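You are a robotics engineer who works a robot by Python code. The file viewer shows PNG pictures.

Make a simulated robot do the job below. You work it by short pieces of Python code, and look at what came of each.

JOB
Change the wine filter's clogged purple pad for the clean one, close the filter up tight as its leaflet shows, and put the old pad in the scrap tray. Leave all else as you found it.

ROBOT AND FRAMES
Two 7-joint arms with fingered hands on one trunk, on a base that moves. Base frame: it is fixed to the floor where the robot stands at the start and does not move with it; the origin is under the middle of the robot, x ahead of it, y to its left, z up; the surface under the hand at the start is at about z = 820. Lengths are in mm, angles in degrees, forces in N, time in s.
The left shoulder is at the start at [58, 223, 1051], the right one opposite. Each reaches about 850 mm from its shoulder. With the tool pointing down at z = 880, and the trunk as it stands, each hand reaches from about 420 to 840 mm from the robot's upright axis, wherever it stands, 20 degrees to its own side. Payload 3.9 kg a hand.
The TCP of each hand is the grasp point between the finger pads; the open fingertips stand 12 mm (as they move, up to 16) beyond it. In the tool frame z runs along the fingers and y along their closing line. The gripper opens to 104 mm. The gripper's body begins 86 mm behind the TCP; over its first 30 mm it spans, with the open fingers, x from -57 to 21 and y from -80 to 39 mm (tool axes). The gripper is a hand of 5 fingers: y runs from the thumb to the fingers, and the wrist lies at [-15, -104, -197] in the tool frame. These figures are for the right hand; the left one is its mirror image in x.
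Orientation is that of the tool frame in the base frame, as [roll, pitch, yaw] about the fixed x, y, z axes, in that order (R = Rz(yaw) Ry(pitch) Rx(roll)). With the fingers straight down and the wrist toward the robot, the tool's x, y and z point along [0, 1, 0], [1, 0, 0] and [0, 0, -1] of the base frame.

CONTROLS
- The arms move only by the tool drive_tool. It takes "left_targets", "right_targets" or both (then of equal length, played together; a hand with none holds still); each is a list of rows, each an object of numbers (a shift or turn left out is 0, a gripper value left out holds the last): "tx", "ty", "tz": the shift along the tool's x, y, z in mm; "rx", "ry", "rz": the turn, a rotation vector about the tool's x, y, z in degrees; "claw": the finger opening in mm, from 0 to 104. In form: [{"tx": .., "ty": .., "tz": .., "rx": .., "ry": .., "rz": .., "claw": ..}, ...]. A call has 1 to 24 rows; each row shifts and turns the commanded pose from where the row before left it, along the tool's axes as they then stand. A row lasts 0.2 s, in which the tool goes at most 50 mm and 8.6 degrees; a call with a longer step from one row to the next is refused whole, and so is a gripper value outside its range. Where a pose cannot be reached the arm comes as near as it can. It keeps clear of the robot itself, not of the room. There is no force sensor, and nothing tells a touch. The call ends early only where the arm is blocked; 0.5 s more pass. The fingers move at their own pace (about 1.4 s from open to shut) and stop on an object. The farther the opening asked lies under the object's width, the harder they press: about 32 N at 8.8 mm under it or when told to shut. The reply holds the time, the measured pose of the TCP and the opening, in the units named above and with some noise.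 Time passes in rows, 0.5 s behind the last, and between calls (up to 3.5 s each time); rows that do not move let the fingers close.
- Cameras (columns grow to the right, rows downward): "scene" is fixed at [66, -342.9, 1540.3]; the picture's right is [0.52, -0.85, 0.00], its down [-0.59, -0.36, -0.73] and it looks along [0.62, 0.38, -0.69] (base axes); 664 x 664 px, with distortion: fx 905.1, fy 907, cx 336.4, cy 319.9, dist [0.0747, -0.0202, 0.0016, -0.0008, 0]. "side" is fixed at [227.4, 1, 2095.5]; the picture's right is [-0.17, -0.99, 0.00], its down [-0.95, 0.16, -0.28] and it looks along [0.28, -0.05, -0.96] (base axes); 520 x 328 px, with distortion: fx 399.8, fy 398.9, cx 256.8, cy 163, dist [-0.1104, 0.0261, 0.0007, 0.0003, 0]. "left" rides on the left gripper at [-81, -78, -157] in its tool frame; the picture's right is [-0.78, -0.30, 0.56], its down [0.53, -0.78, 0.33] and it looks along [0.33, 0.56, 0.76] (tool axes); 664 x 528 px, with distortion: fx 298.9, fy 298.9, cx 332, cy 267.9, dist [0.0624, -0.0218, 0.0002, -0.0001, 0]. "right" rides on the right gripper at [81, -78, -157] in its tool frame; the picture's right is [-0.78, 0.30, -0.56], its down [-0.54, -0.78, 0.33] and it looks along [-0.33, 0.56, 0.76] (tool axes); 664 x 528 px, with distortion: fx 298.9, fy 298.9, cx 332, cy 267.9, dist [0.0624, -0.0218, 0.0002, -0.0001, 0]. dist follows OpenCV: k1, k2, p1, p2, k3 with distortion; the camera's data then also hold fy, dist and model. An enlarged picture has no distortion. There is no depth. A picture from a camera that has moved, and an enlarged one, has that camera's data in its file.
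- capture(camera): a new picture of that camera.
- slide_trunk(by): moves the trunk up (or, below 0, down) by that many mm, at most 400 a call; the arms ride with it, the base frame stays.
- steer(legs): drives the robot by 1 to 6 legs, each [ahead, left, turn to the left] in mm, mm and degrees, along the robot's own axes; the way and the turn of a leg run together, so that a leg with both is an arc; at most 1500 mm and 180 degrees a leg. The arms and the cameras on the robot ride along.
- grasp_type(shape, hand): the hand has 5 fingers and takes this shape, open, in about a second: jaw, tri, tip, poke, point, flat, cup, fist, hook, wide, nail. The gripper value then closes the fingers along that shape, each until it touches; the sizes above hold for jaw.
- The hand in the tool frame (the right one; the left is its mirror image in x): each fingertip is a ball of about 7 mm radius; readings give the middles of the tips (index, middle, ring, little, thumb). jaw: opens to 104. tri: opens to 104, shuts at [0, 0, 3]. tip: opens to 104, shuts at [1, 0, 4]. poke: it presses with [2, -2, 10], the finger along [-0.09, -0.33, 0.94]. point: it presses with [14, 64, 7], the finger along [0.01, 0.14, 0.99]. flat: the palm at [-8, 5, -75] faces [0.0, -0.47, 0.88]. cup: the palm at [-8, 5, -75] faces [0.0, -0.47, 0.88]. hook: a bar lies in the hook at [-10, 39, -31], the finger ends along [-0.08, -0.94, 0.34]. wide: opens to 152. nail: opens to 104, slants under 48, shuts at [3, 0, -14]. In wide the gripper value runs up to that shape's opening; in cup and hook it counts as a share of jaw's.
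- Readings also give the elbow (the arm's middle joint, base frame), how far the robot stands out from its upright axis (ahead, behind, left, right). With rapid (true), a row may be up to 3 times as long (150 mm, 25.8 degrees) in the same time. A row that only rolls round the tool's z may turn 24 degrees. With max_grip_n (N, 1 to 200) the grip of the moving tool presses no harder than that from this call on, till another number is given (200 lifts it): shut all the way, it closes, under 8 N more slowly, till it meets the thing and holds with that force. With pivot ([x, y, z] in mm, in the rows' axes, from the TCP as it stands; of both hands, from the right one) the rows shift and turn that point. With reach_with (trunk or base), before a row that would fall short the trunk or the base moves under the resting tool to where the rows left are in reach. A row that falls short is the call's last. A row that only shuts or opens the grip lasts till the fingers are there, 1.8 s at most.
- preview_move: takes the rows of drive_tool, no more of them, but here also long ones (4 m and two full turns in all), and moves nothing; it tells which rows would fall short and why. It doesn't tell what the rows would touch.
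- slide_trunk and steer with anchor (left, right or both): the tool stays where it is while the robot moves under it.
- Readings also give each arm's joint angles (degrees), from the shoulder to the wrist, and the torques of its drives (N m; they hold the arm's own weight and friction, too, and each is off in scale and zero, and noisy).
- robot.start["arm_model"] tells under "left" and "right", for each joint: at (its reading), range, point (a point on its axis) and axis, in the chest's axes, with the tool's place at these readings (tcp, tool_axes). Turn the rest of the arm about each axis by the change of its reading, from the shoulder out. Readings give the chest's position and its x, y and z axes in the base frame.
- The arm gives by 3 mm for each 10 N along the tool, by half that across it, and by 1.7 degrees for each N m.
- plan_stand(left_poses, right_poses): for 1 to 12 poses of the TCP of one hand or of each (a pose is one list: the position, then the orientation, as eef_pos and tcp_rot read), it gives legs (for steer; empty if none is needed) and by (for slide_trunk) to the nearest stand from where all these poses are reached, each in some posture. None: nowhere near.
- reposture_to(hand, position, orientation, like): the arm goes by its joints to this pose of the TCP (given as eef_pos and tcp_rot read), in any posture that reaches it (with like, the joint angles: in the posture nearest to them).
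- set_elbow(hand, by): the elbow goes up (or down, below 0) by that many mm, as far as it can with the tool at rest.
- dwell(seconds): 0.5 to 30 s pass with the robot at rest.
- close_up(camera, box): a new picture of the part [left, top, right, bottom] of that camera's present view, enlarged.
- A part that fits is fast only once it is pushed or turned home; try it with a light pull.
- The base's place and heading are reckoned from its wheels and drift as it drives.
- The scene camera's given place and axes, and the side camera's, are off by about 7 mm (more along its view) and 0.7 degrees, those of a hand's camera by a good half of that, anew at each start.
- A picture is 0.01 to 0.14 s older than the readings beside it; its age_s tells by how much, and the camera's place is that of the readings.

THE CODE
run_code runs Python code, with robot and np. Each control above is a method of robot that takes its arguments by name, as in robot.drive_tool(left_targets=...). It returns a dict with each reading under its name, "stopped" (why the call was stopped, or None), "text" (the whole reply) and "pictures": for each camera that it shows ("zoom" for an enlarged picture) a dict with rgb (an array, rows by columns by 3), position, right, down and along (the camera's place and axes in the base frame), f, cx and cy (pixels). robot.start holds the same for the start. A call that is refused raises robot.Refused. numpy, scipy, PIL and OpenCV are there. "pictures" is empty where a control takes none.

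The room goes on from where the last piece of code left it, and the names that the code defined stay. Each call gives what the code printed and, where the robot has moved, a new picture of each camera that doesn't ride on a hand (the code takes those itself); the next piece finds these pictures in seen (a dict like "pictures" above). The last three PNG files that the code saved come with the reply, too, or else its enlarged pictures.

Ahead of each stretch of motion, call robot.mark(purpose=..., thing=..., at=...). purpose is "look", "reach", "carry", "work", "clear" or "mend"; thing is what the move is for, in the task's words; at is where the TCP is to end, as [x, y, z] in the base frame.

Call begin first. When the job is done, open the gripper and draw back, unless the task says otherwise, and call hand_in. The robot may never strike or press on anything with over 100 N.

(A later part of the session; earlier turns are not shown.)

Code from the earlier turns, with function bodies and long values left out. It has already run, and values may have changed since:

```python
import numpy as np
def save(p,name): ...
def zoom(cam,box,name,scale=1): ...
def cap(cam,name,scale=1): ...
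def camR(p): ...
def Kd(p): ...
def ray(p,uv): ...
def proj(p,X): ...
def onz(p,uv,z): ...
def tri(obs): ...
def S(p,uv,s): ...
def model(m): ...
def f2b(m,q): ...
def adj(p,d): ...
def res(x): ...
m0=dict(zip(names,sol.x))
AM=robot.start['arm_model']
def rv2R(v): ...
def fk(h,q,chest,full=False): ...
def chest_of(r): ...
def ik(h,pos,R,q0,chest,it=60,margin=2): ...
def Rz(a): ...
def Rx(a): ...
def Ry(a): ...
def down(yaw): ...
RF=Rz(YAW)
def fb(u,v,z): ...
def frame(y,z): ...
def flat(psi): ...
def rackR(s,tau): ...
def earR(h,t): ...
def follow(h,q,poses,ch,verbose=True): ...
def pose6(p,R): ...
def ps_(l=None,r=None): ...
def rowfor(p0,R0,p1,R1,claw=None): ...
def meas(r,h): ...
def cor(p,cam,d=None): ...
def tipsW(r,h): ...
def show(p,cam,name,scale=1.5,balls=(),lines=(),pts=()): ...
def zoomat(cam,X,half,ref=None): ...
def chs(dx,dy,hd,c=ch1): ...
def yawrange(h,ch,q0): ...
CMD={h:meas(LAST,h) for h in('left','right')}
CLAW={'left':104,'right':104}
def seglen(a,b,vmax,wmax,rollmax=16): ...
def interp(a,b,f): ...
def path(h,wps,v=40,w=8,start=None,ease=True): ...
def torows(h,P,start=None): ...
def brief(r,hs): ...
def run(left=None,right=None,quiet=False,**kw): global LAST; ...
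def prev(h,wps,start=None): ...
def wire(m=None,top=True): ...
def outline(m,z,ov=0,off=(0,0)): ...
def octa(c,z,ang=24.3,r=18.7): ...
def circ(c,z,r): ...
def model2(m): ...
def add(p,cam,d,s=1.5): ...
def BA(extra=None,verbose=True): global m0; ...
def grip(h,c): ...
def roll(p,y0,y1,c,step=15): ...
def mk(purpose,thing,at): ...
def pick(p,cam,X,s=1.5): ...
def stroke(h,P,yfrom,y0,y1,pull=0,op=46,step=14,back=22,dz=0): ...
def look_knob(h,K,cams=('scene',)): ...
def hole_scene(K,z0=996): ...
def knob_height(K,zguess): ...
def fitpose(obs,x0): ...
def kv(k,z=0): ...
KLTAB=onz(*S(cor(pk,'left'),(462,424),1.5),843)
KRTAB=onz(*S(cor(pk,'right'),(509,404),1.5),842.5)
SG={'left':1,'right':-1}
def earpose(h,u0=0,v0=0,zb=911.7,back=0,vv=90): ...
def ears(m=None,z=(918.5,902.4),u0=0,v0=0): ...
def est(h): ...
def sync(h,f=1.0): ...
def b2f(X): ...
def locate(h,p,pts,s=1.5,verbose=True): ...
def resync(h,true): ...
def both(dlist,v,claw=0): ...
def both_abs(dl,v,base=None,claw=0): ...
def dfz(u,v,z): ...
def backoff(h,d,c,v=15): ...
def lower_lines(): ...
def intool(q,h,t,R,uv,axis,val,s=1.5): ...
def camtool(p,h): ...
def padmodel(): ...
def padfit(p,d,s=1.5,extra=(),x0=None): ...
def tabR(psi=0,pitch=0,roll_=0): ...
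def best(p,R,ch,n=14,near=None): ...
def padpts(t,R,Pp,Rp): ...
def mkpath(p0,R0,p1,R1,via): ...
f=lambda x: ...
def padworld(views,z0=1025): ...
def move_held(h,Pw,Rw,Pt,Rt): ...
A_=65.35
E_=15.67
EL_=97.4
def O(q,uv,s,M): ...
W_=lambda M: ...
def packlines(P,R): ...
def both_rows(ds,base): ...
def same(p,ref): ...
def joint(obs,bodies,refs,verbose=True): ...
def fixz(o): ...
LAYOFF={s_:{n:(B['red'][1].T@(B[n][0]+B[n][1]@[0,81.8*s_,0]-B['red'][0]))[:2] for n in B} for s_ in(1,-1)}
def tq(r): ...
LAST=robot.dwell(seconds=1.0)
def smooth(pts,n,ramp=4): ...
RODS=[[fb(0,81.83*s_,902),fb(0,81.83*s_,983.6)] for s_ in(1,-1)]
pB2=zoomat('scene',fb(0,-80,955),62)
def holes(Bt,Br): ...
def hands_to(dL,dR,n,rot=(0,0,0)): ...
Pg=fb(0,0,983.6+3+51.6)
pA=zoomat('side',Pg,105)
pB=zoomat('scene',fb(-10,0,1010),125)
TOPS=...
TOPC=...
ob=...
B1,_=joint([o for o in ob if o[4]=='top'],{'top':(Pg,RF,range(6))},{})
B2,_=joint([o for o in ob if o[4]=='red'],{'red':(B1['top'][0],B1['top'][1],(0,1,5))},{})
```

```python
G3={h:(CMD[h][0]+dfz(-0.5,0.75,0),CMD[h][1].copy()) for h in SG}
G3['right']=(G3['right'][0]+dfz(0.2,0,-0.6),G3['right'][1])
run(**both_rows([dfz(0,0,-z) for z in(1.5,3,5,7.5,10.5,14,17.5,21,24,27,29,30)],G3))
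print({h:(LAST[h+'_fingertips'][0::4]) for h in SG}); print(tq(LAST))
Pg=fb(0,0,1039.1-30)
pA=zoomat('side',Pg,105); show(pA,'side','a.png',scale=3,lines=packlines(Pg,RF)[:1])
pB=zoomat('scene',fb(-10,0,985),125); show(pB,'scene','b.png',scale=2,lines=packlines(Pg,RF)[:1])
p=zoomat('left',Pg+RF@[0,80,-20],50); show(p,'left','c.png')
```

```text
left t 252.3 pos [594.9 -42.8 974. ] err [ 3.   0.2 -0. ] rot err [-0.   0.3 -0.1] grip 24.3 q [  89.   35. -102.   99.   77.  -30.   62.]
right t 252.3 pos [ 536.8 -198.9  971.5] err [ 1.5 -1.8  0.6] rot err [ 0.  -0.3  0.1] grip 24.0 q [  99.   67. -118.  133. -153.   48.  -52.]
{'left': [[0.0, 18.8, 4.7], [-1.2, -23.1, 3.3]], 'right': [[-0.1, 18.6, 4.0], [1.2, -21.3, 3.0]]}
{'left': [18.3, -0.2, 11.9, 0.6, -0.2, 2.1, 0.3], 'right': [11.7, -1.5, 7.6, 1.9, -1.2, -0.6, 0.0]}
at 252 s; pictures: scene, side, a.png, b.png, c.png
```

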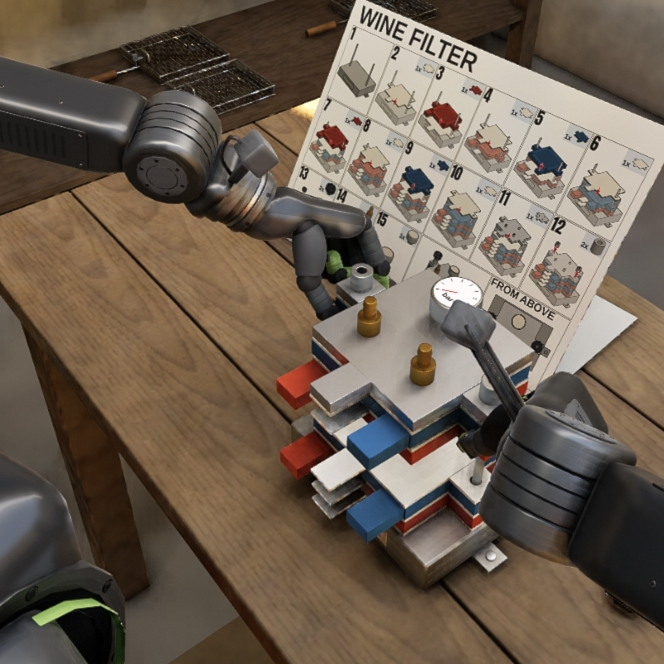

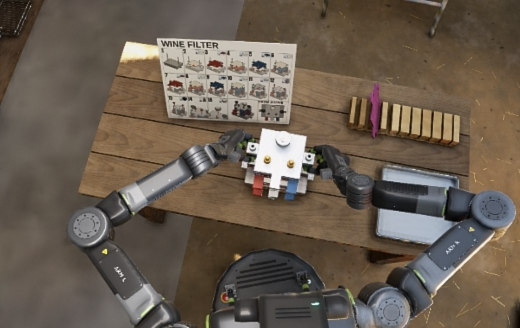

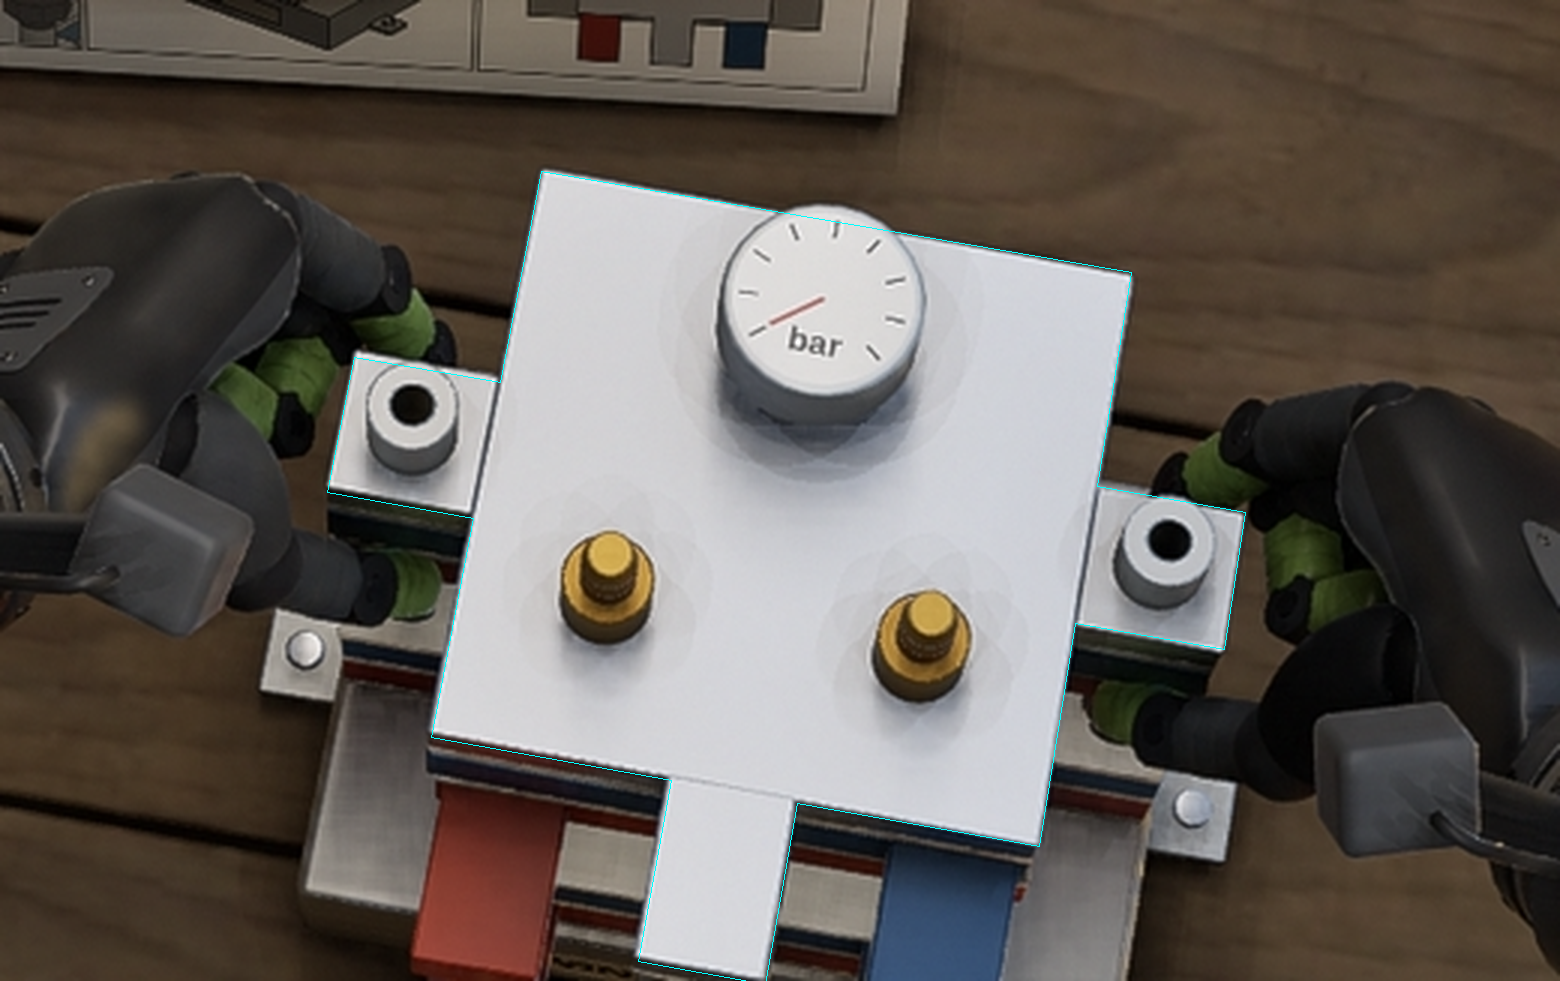

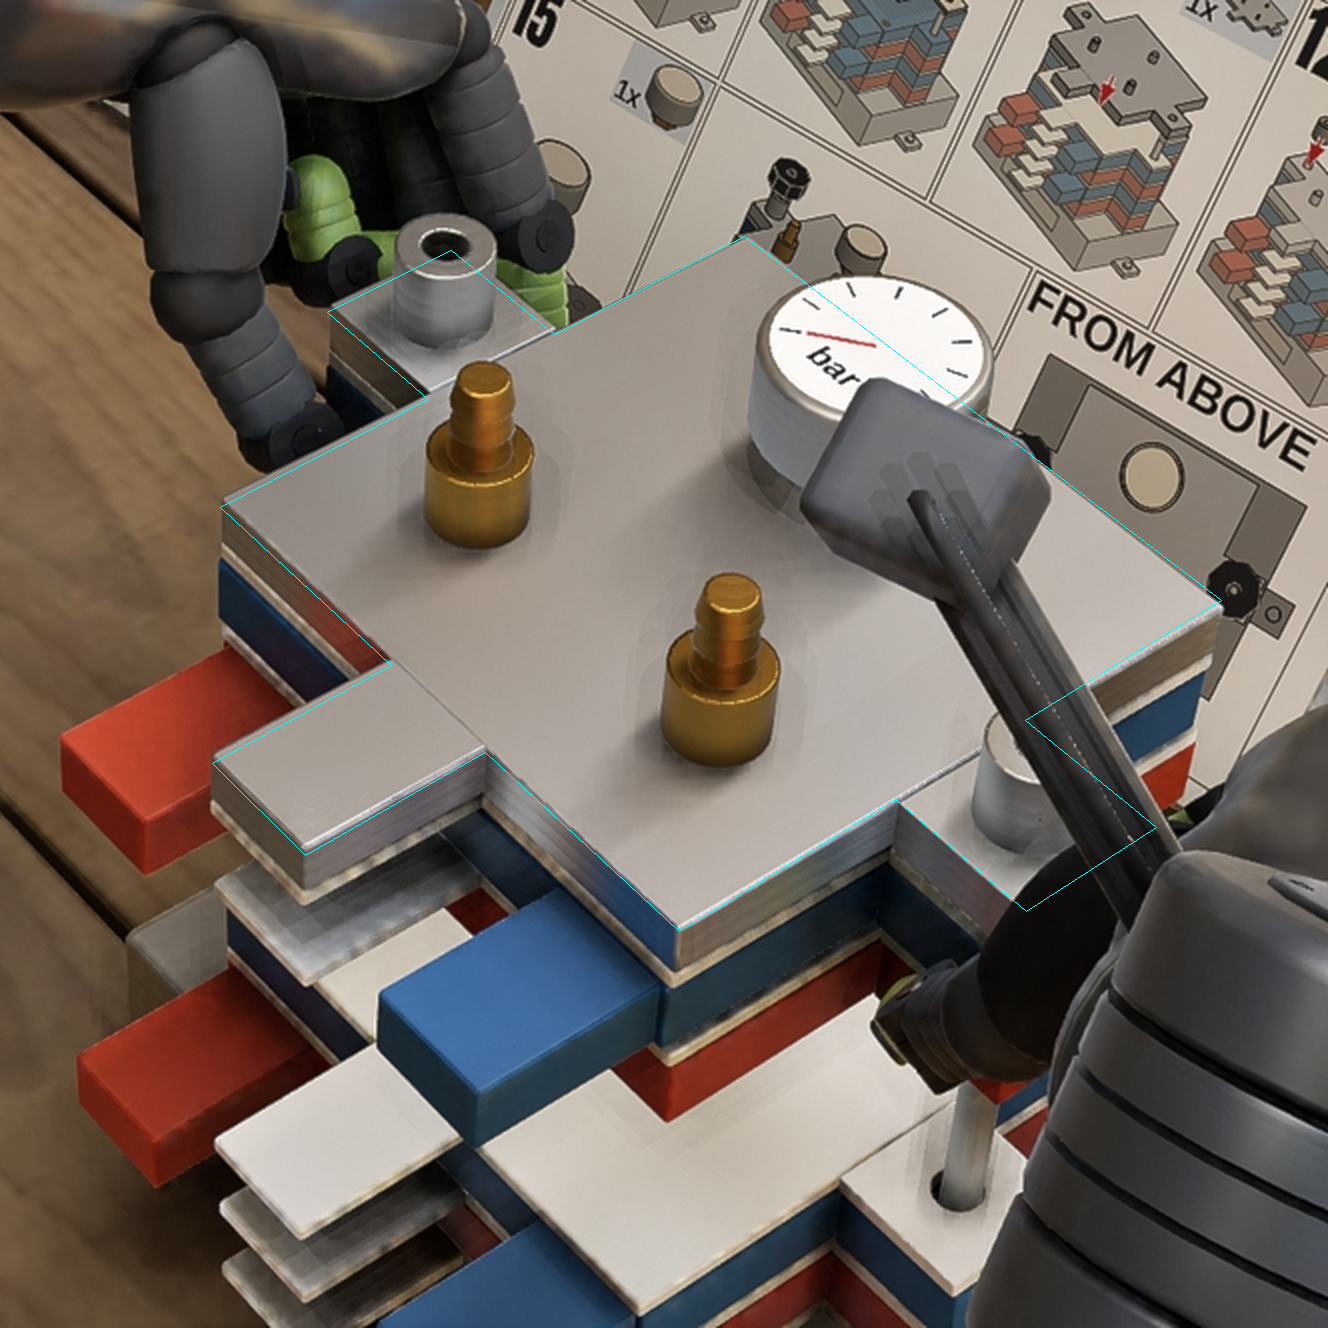

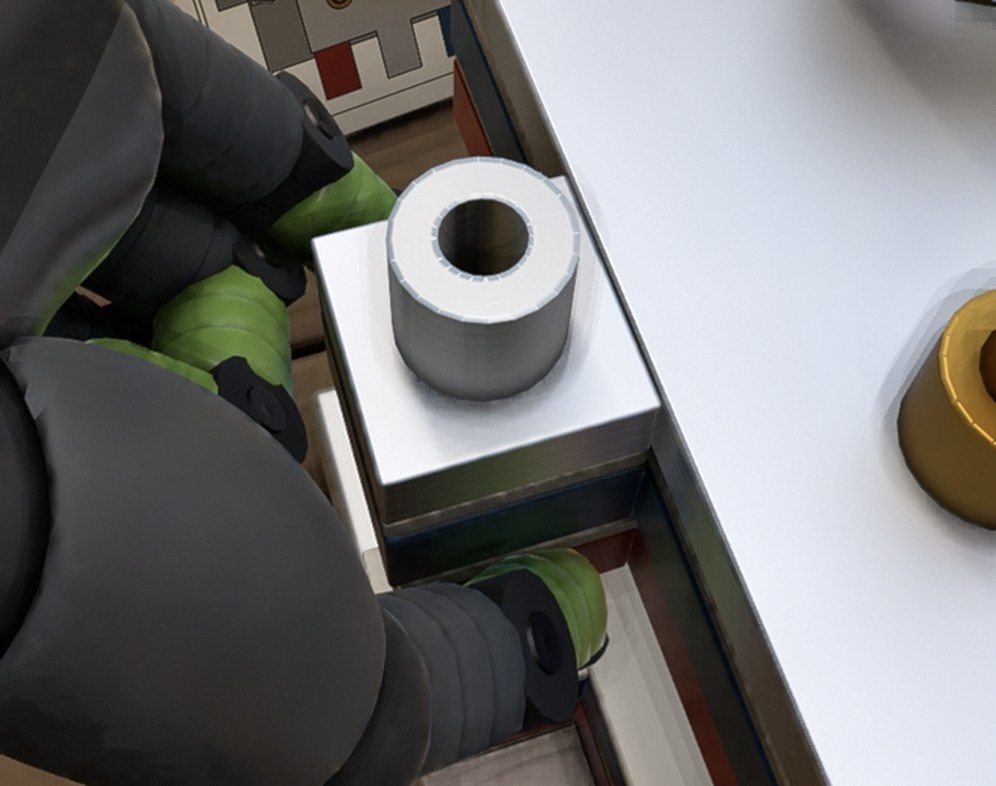

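```python
run(**both_rows([dfz(0,0,-z) for z in(32,35.5,39.5,43.5,47.5,51,54,56.5,59,61)],G3))
print({h:(LAST[h+'_fingertips'][0::4]) for h in SG}); print(tq(LAST))
Pg=fb(0,0,1039.1-61)
pA=zoomat('side',Pg,105); show(pA,'side','a.png',scale=3,lines=packlines(Pg,RF)[:1])
p=zoomat('right',Pg+RF@[0,-80,-15],50); show(p,'right','b.png')
p=zoomat('left',Pg+RF@[0,80,-20],50); show(p,'left','c.png')
```

```text
left t 255.6 pos [595.1 -42.4 943.3] err [3.2 0.6 0.3] rot err [-0.   0.3 -0.1] grip 23.4 q [  87.   34. -103.   98.   74.  -27.   64.]
right t 255.6 pos [ 535.1 -199.4  940.6] err [-0.2 -2.3  0.7] rot err [-0.2  0.2 -0.1] grip 24.3 q [  91.   66. -116.  131. -160.   48.  -50.]
{'left': [[-0.6, 18.6, 3.7], [-1.0, -22.2, 3.1]], 'right': [[-0.1, 18.6, 4.0], [0.0, -21.1, 1.9]]}
{'left': [19.0, -0.3, 11.9, 0.7, -0.3, 2.1, 0.2], 'right': [11.4, -0.4, 7.3, 3.1, -0.9, -0.6, -0.0]}
at 256 s; pictures: scene, side, a.png, b.png, c.png
```

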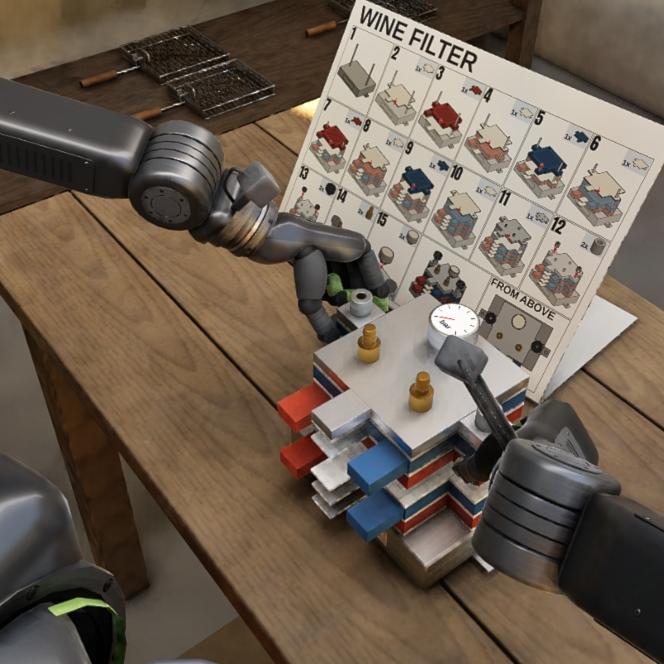

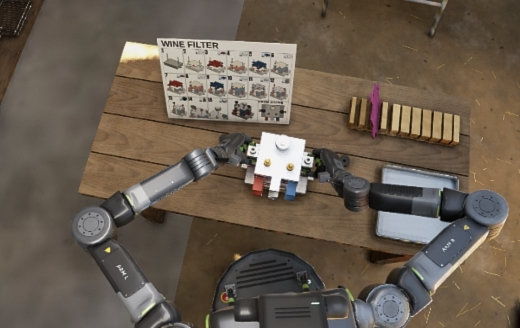

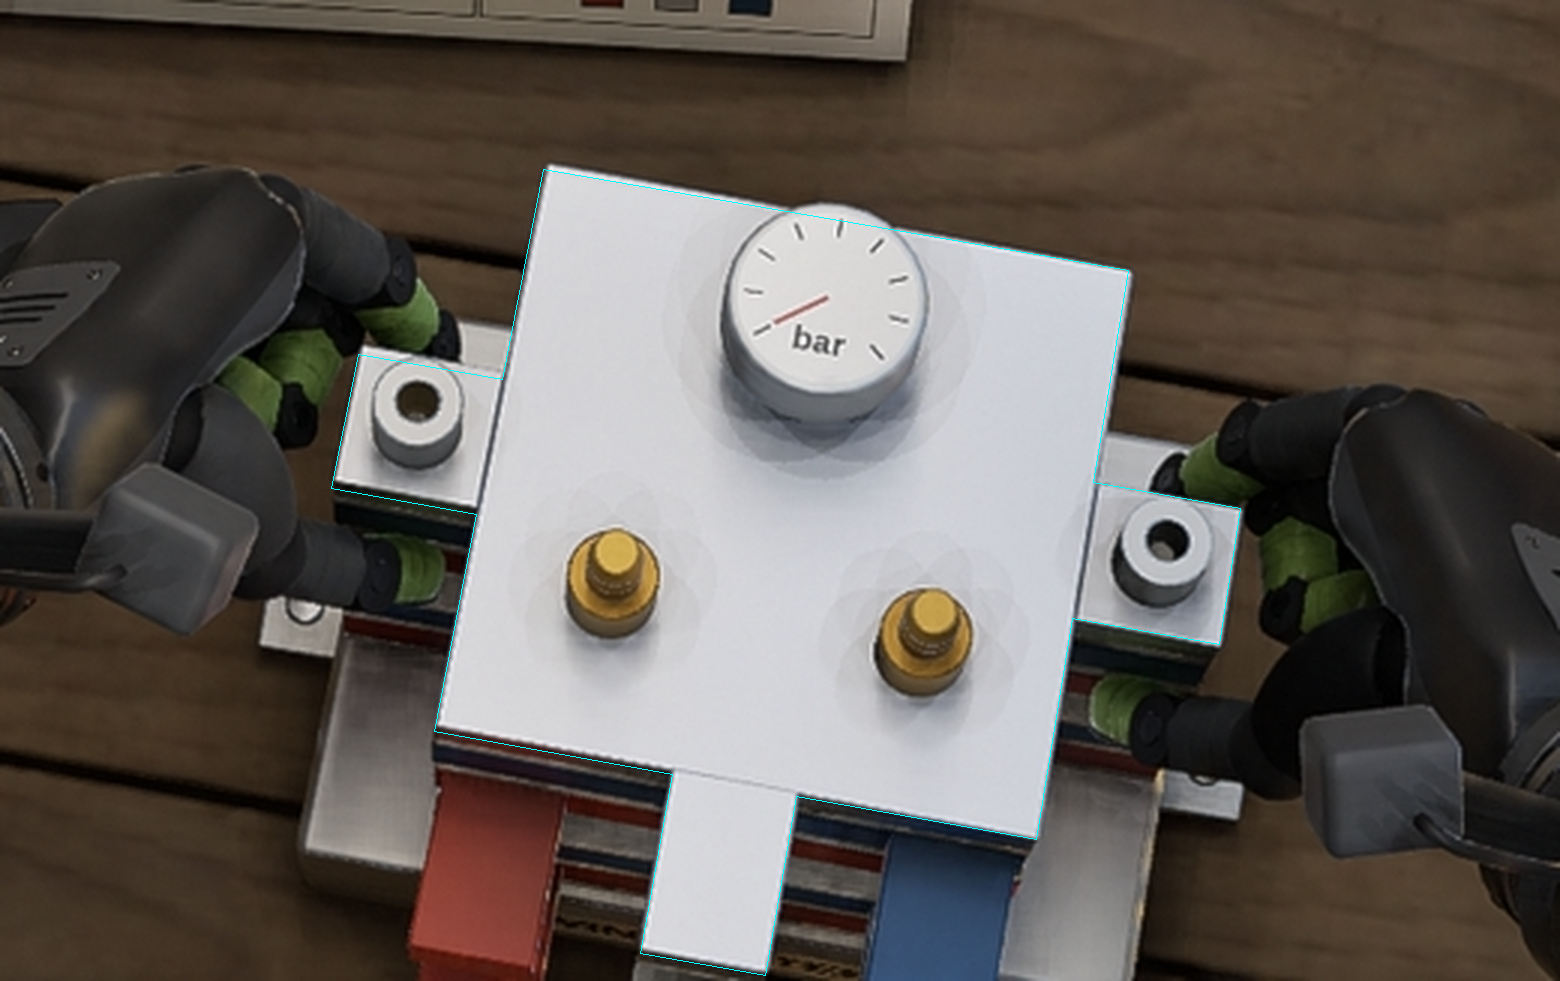

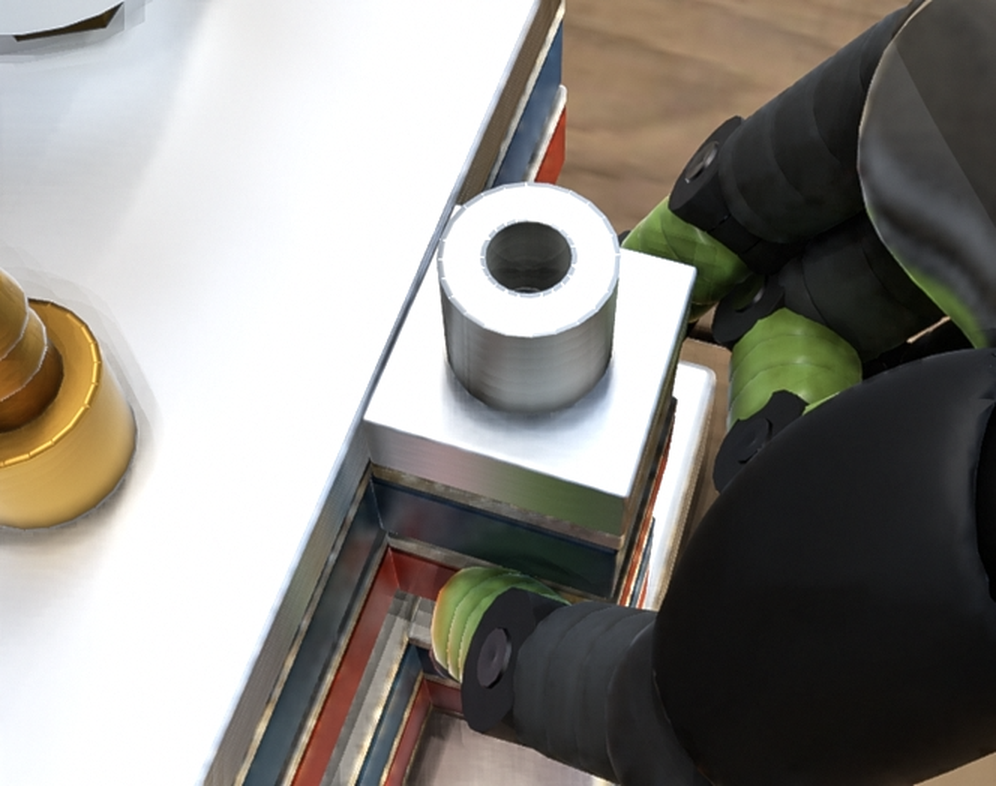

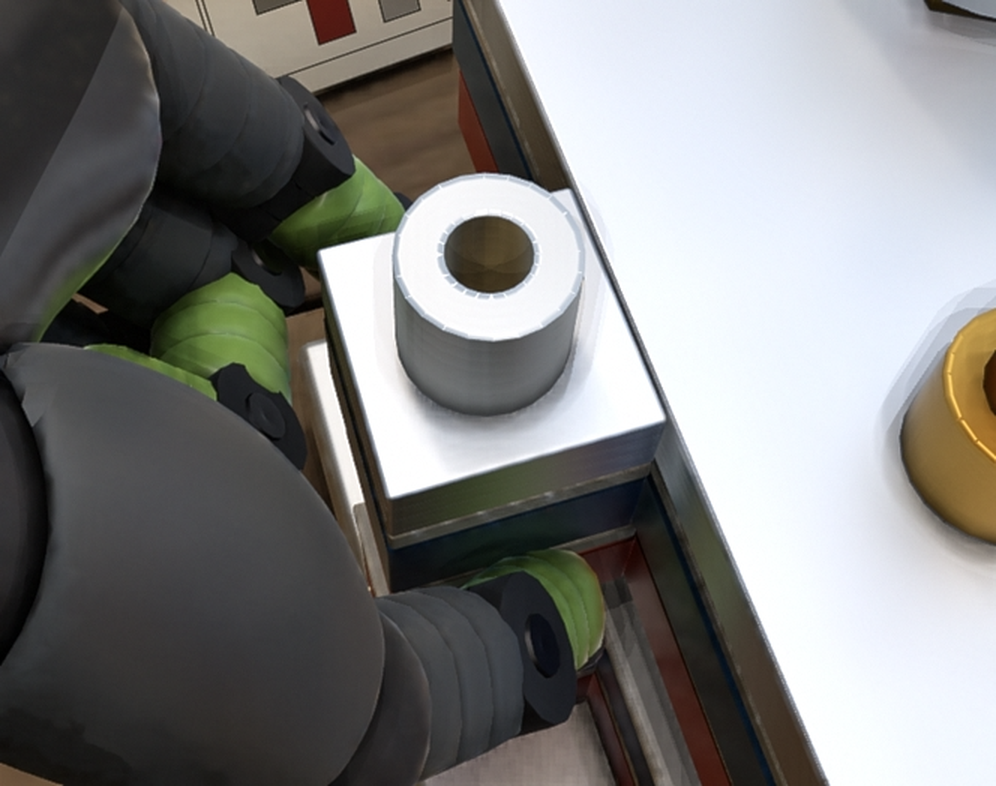

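```python
zz=np.array([63.5,67.5,72,76.5,80.5,83.5,85.5,87,87.5])
rows={'left':[(G3['left'][0]-[0,0,z+2*(i+1)/len(zz)],G3['left'][1],0) for i,z in enumerate(zz)],'right':[(G3['right'][0]-[0,0,z],G3['right'][1],0) for z in zz]}
run(**rows)
print(tq(LAST))
Pg=fb(0,0,954)
pA=zoomat('side',Pg,105); show(pA,'side','a.png',scale=3,lines=packlines(Pg,RF)[:1])
pB=zoomat('scene',fb(-20,0,930),125); show(pB,'scene','b.png',scale=2,lines=packlines(Pg,RF)[:1])
```

```text
left t 257.8 pos [596.6 -42.1 917.4] err [4.7 0.9 2.9] rot err [-0.1  0.1  0.2] grip 24.9 q [  84.   34. -104.   95.   72.  -25.   63.]
right t 257.8 pos [ 536.  -200.5  916.4] err [ 0.7 -3.4  3. ] rot err [-0.   0.3 -0.1] grip 25.1 q [  82.   66. -110.  129. -163.   47.  -51.]
{'left': [14.8, -2.1, 9.3, 2.5, -0.2, 1.7, 0.1], 'right': [9.9, -0.4, 6.3, 2.8, -1.0, -0.7, 0.0]}
at 258 s; pictures: scene, side, a.png, b.png
```

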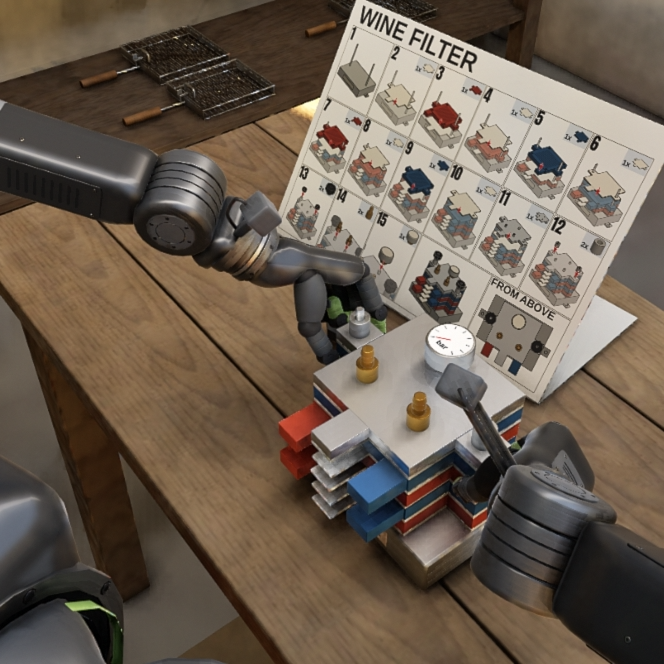

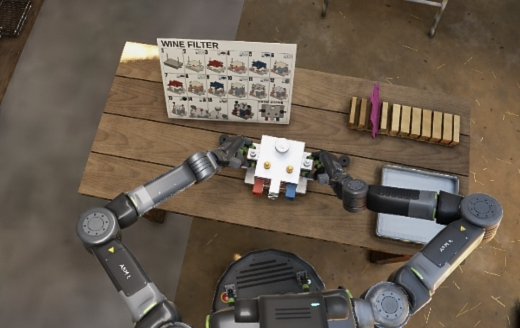

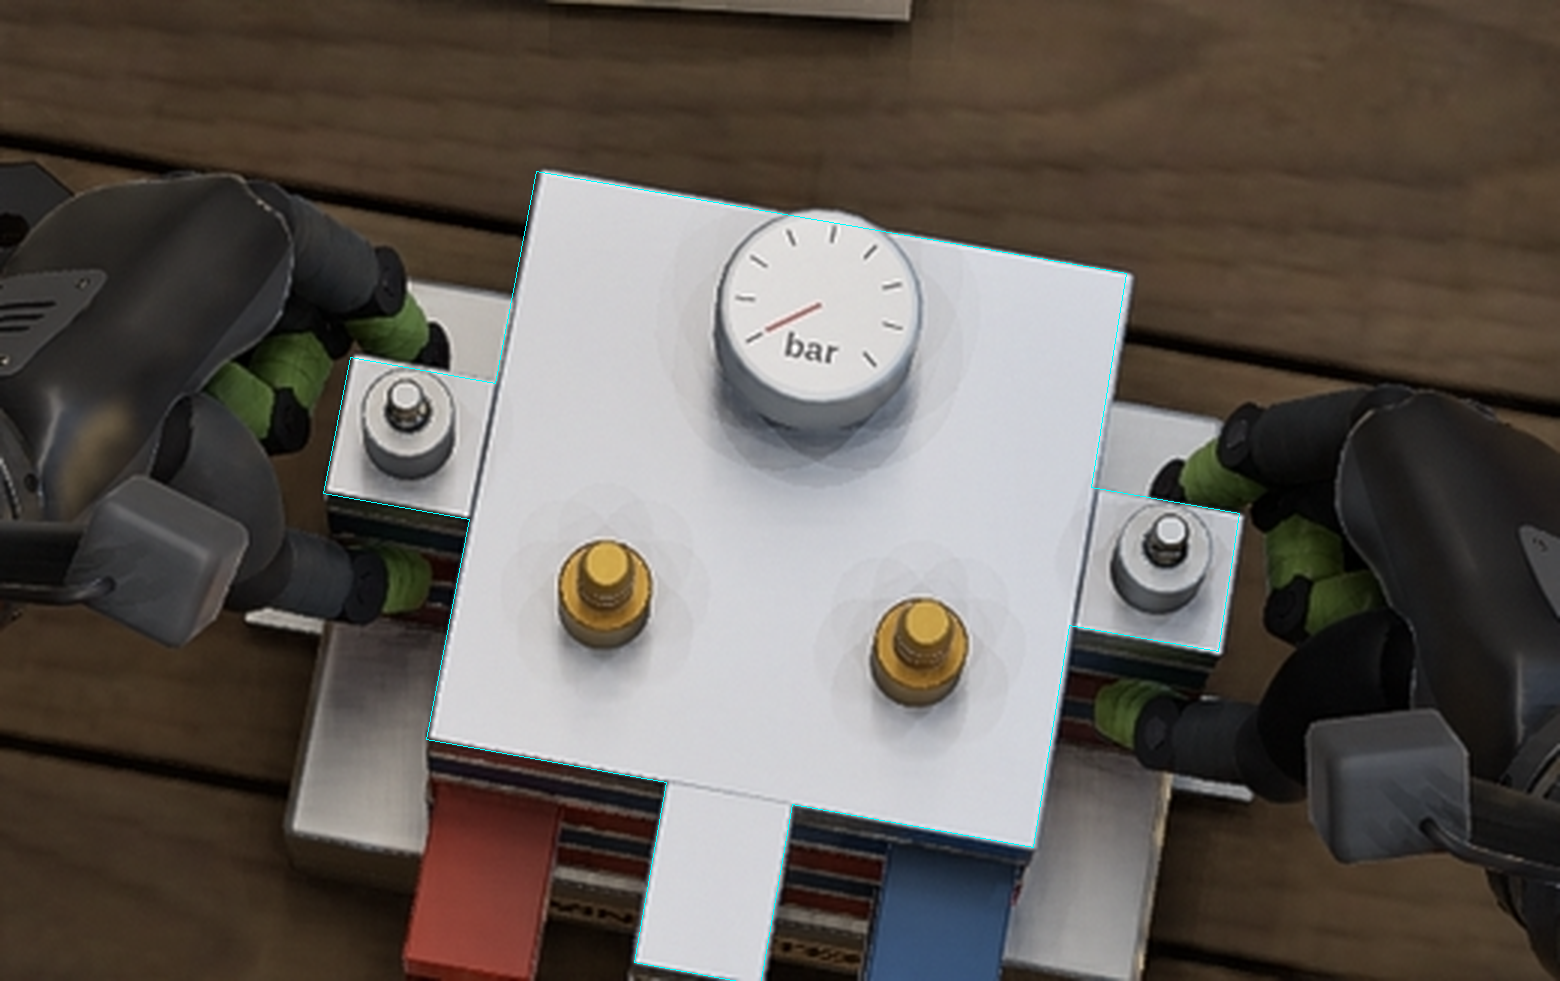

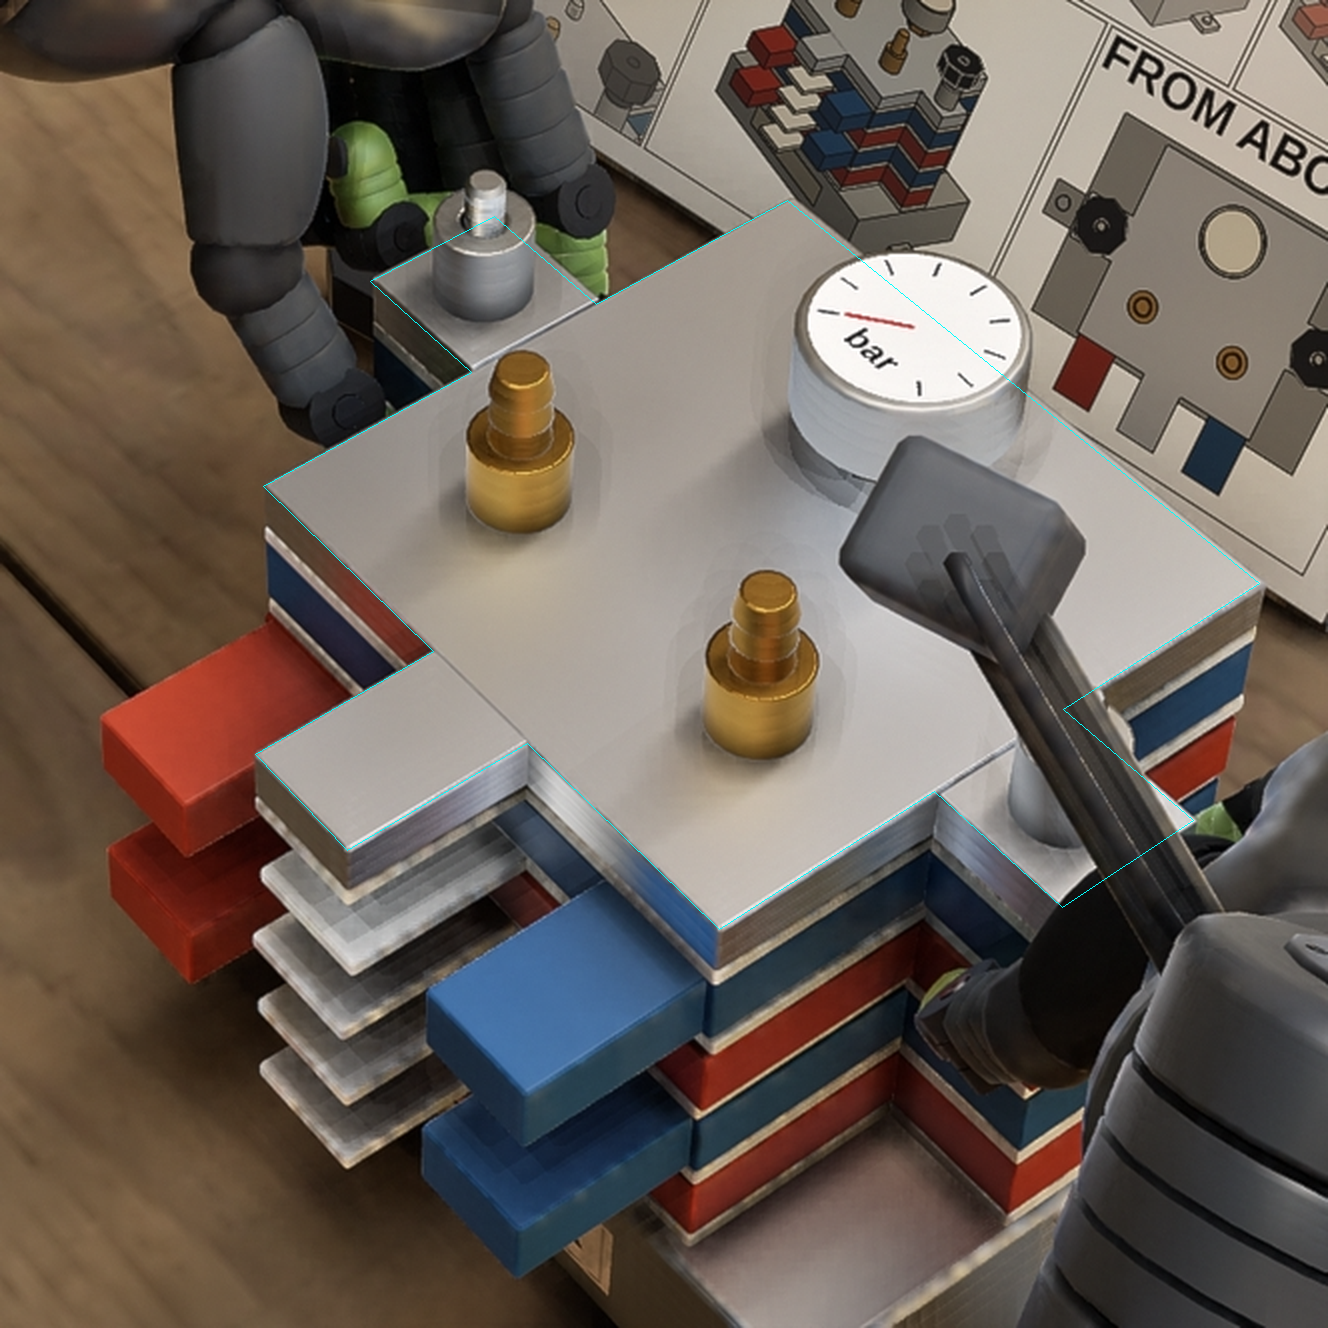

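```python
print(KLTAB,KRTAB,b2f(np.r_[KLTAB[:2],840]),b2f(np.r_[KRTAB[:2],840]))
cL,RL_=CMD['left']; cR,RR_=CMD['right']
KLt=np.array([698.2,40.9,842.5]); KRt=np.array([554.7,-342.6,842.5])
WLk=[(cL+[0,0,2]-40*RL_[:,2],RL_,46,12),(np.r_[KLt[:2],935],down(-20),46,25)]
WRk=[(cR+[0,0,2]-40*RR_[:,2],RR_,46,12),(np.r_[KRt[:2],960],down(-20),46,25)]
prev('left',WLk+[(np.r_[KLt[:2],838],down(-20))]); prev('right',WRk+[(np.r_[KRt[:2],838],down(-20))])
ch=chest_of(LAST)
q_=follow('left',LAST['left_joint angles'],[('b',*WLk[0][:2]),('over',*WLk[1][:2]),('knob',np.r_[KLt[:2],838],down(-20)),('up',np.r_[KLt[:2],1000],down(10)),('rod',np.array([594.1,-41.5,1010]),down(60)),('turn',np.array([594.1,-41.5,995]),down(-50)),('turn',np.array([594.1,-41.5,995]),down(-165))],ch)
q_=follow('right',LAST['right_joint angles'],[('b',*WRk[0][:2]),('over',*WRk[1][:2]),('knob',np.r_[KRt[:2],838],down(-20)),('up',np.r_[KRt[:2],1000],down(10)),('rod',np.array([537,-194.9,1010]),down(31.8)),('turn',np.array([537,-194.9,995]),down(-120)),('turn',np.array([537,-194.9,995]),down(-283))],ch)
print(AM['left']['range'],AM['right']['range'])
```

```text
[697.5  40.4 843. ] [ 554.7 -342.6  842.5] [ 68.3 194.7 840. ] [  68.1 -214.   840. ]
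every row is in reach
left fingertips at the last pose, as now bent (base frame): [[717.0, 34.0, 833.0], [702.0, 49.0, 895.0], [705.0, 66.0, 902.0], [709.0, 79.0, 907.0], [680.0, 49.0, 834.0]]
every row is in reach
right fingertips at the last pose, as now bent (base frame): [[571.0, -350.0, 835.0], [550.0, -351.0, 897.0], [543.0, -367.0, 904.0], [537.0, -379.0, 909.0], [534.0, -337.0, 836.0]]
   b [  88.   37. -104.   97.   80.  -26.   57.] err 0.000 worst 0.000 elbow [ 391.  378. 1183.] wrist [ 549.  132. 1103.]
   over [  97.   24. -112.   81.   69.  -44.   51.] err 0.000 worst 0.000 elbow [ 423.  314. 1226.] wrist [ 605.   91. 1132.]
   knob [  86.   21. -115.   74.   59.  -36.   57.] err 0.000 worst 0.000 elbow [ 428.  297. 1170.] wrist [ 605.   91. 1035.]
   up [ 102.   19. -108.   82.   65.  -68.   82.] err 0.000 worst 0.000 elbow [ 429.  285. 1258.] wrist [ 593.   38. 1197.]
   rod [ 102.   -3. -104.   75.   78. -106.  135.] err 0.000 worst 0.000 elbow [ 438.  160. 1259.] wrist [ 529. -124. 1207.]
   turn [ 102.   25. -106.   97.   81.  -44.   29.] err 0.000 worst 0.000 elbow [ 418.  319. 1254.] wrist [ 539.   48. 1192.]
   turn [  90.  -10.  -91.   23.  120. -112. -126.] err 0.000 worst 0.000 elbow [ 436.  122. 1198.] wrist [ 699.  -29. 1192.]
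   b [  87.   72. -110.  132. -156.   45.  -57.] err 0.000 worst 0.000 elbow [ 236. -553. 1189.] wrist [ 386. -306. 1098.]
   over [ 104.   67. -115.  121. -130.   69.  -96.] err 0.000 worst 0.000 elbow [ 257. -543. 1229.] wrist [ 451. -321. 1157.]
   knob [  89.   61. -120.  113. -148.   59.  -82.] err 0.000 worst 0.000 elbow [ 288. -527. 1187.] wrist [ 451. -321. 1035.]
   up [ 114.   75. -118.  118. -111.   52. -139.] err 0.000 worst 0.000 elbow [ 216. -558. 1237.] wrist [ 454. -375. 1197.]
   rod [ 112.   58. -115.  122. -108.   48. -139.] err 0.000 worst 0.000 elbow [ 297. -514. 1266.] wrist [ 456. -263. 1207.]
   turn [ 103.   21. -109.   87.  -76.  113.    3.] err 0.000 worst 0.000 elbow [ 423. -349. 1262.] wrist [ 576.  -97. 1192.]
   turn [ 112.   54. -119.  105.  -56.   45.  137.] err 0.000 worst 0.000 elbow [ 314. -501. 1268.] wrist [ 528. -300. 1192.]
[[-66.0, 170.0], [-23.0, 147.0], [-147.0, 147.0], [2.0, 144.0], [-164.0, 164.0], [-115.0, 115.0], [-172.0, 172.0]] [[-66.0, 170.0], [-23.0, 147.0], [-147.0, 147.0], [2.0, 144.0], [-164.0, 164.0], [-115.0, 115.0], [-172.0, 172.0]]
at 258 s; pictures: scene, side
```

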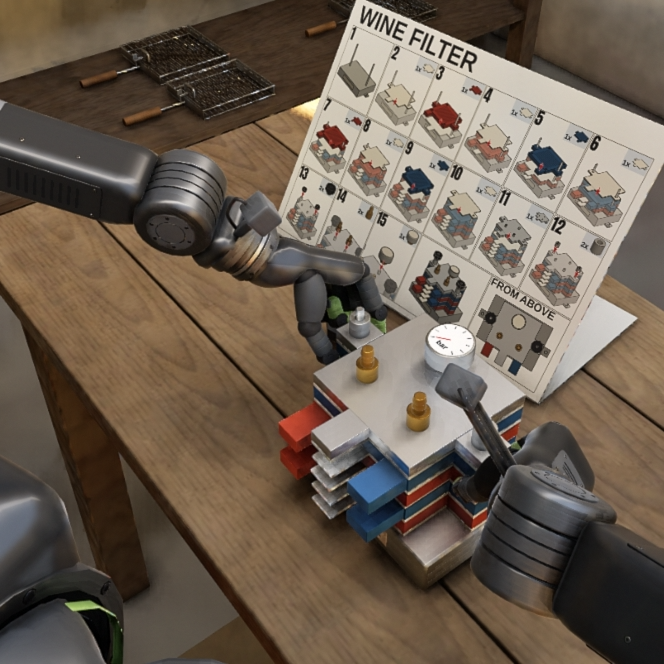

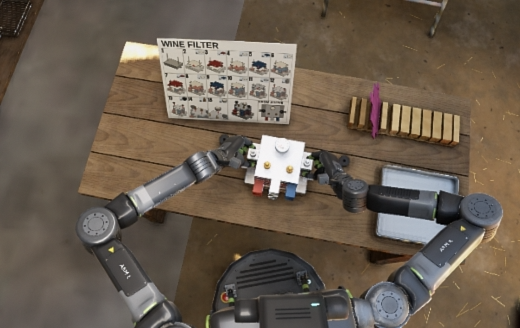

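```python
mk('clear','upper plate pack',WRk[0][0])
Lr=[(cL+[0,0,1],RL_,0)][:0]+grip('left',44); Rr=grip('right',44)
CLAW['left']=CLAW['right']=44
Lr+=path('left',[(cL+[0,0,2]-42*RL_[:,2],RL_,46,12),(np.r_[KLt[:2],935]+dfz(-20,-15,0),interp((cL,RL_),(cL,down(-20)),.75)[1],60,25),(np.r_[KLt[:2],895],down(-20),70,16)])
Rr+=path('right',[(cR+[0,0,2]-42*RR_[:,2],RR_,46,12),(np.r_[KRt[:2],940]+dfz(-20,15,0),interp((cR,RR_),(cR,down(-20)),.75)[1],60,25),(np.r_[KRt[:2],895],down(-20),70,16)])
run(left=Lr[:5],right=Rr[:5],quiet=True)
mk('reach','knobs',KLt-[0,0,4.5])
run(left=Lr[5:],right=Rr[5:])
robot.grasp_type(shape='tri',hand='left'); LAST=robot.grasp_type(shape='tri',hand='right')
for h in SG: CLAW[h]=104; print(h,LAST[h+'_eef_pos'],LAST[h+'_tcp_rot'],LAST[h+'_grip_width'],CMD[h][0])
pkL=zoomat('left',KLt,45); show(pkL,'left','a.png',lines=[octa(KLt,842.5)])
pkR=zoomat('right',KRt,45); show(pkR,'right','b.png',lines=[octa(KRt,842.5)])
pA=zoomat('side',fb(20,0,900),260); show(pA,'side','c.png',scale=3,lines=[octa(KLt,842.5),octa(KRt,842.5),outline(m0,954)])
```

```text
left t 263.4 pos [704.   40.7 894.2] err [ 5.8 -0.2 -0.8] rot err [ 0.  0. -0.] grip 69.0 q [  93.   23. -113.   79.   65.  -41.   53.]
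right t 263.4 pos [ 554.  -345.1  894.8] err [-0.7 -2.5 -0.2] rot err [ 0.2  0.  -0.1] grip 67.4 q [  94.   67. -113.  119. -140.   65.  -91.]
left [704.0, 40.8, 894.2] [-180.0, 0.0, 70.0] 98.0 [698.2  40.9 895. ]
right [554.0, -344.9, 894.9] [-179.9, -0.3, 69.9] 94.3 [ 554.7 -342.6  895. ]
at 267 s; pictures: scene, side, a.png, b.png, c.png
```

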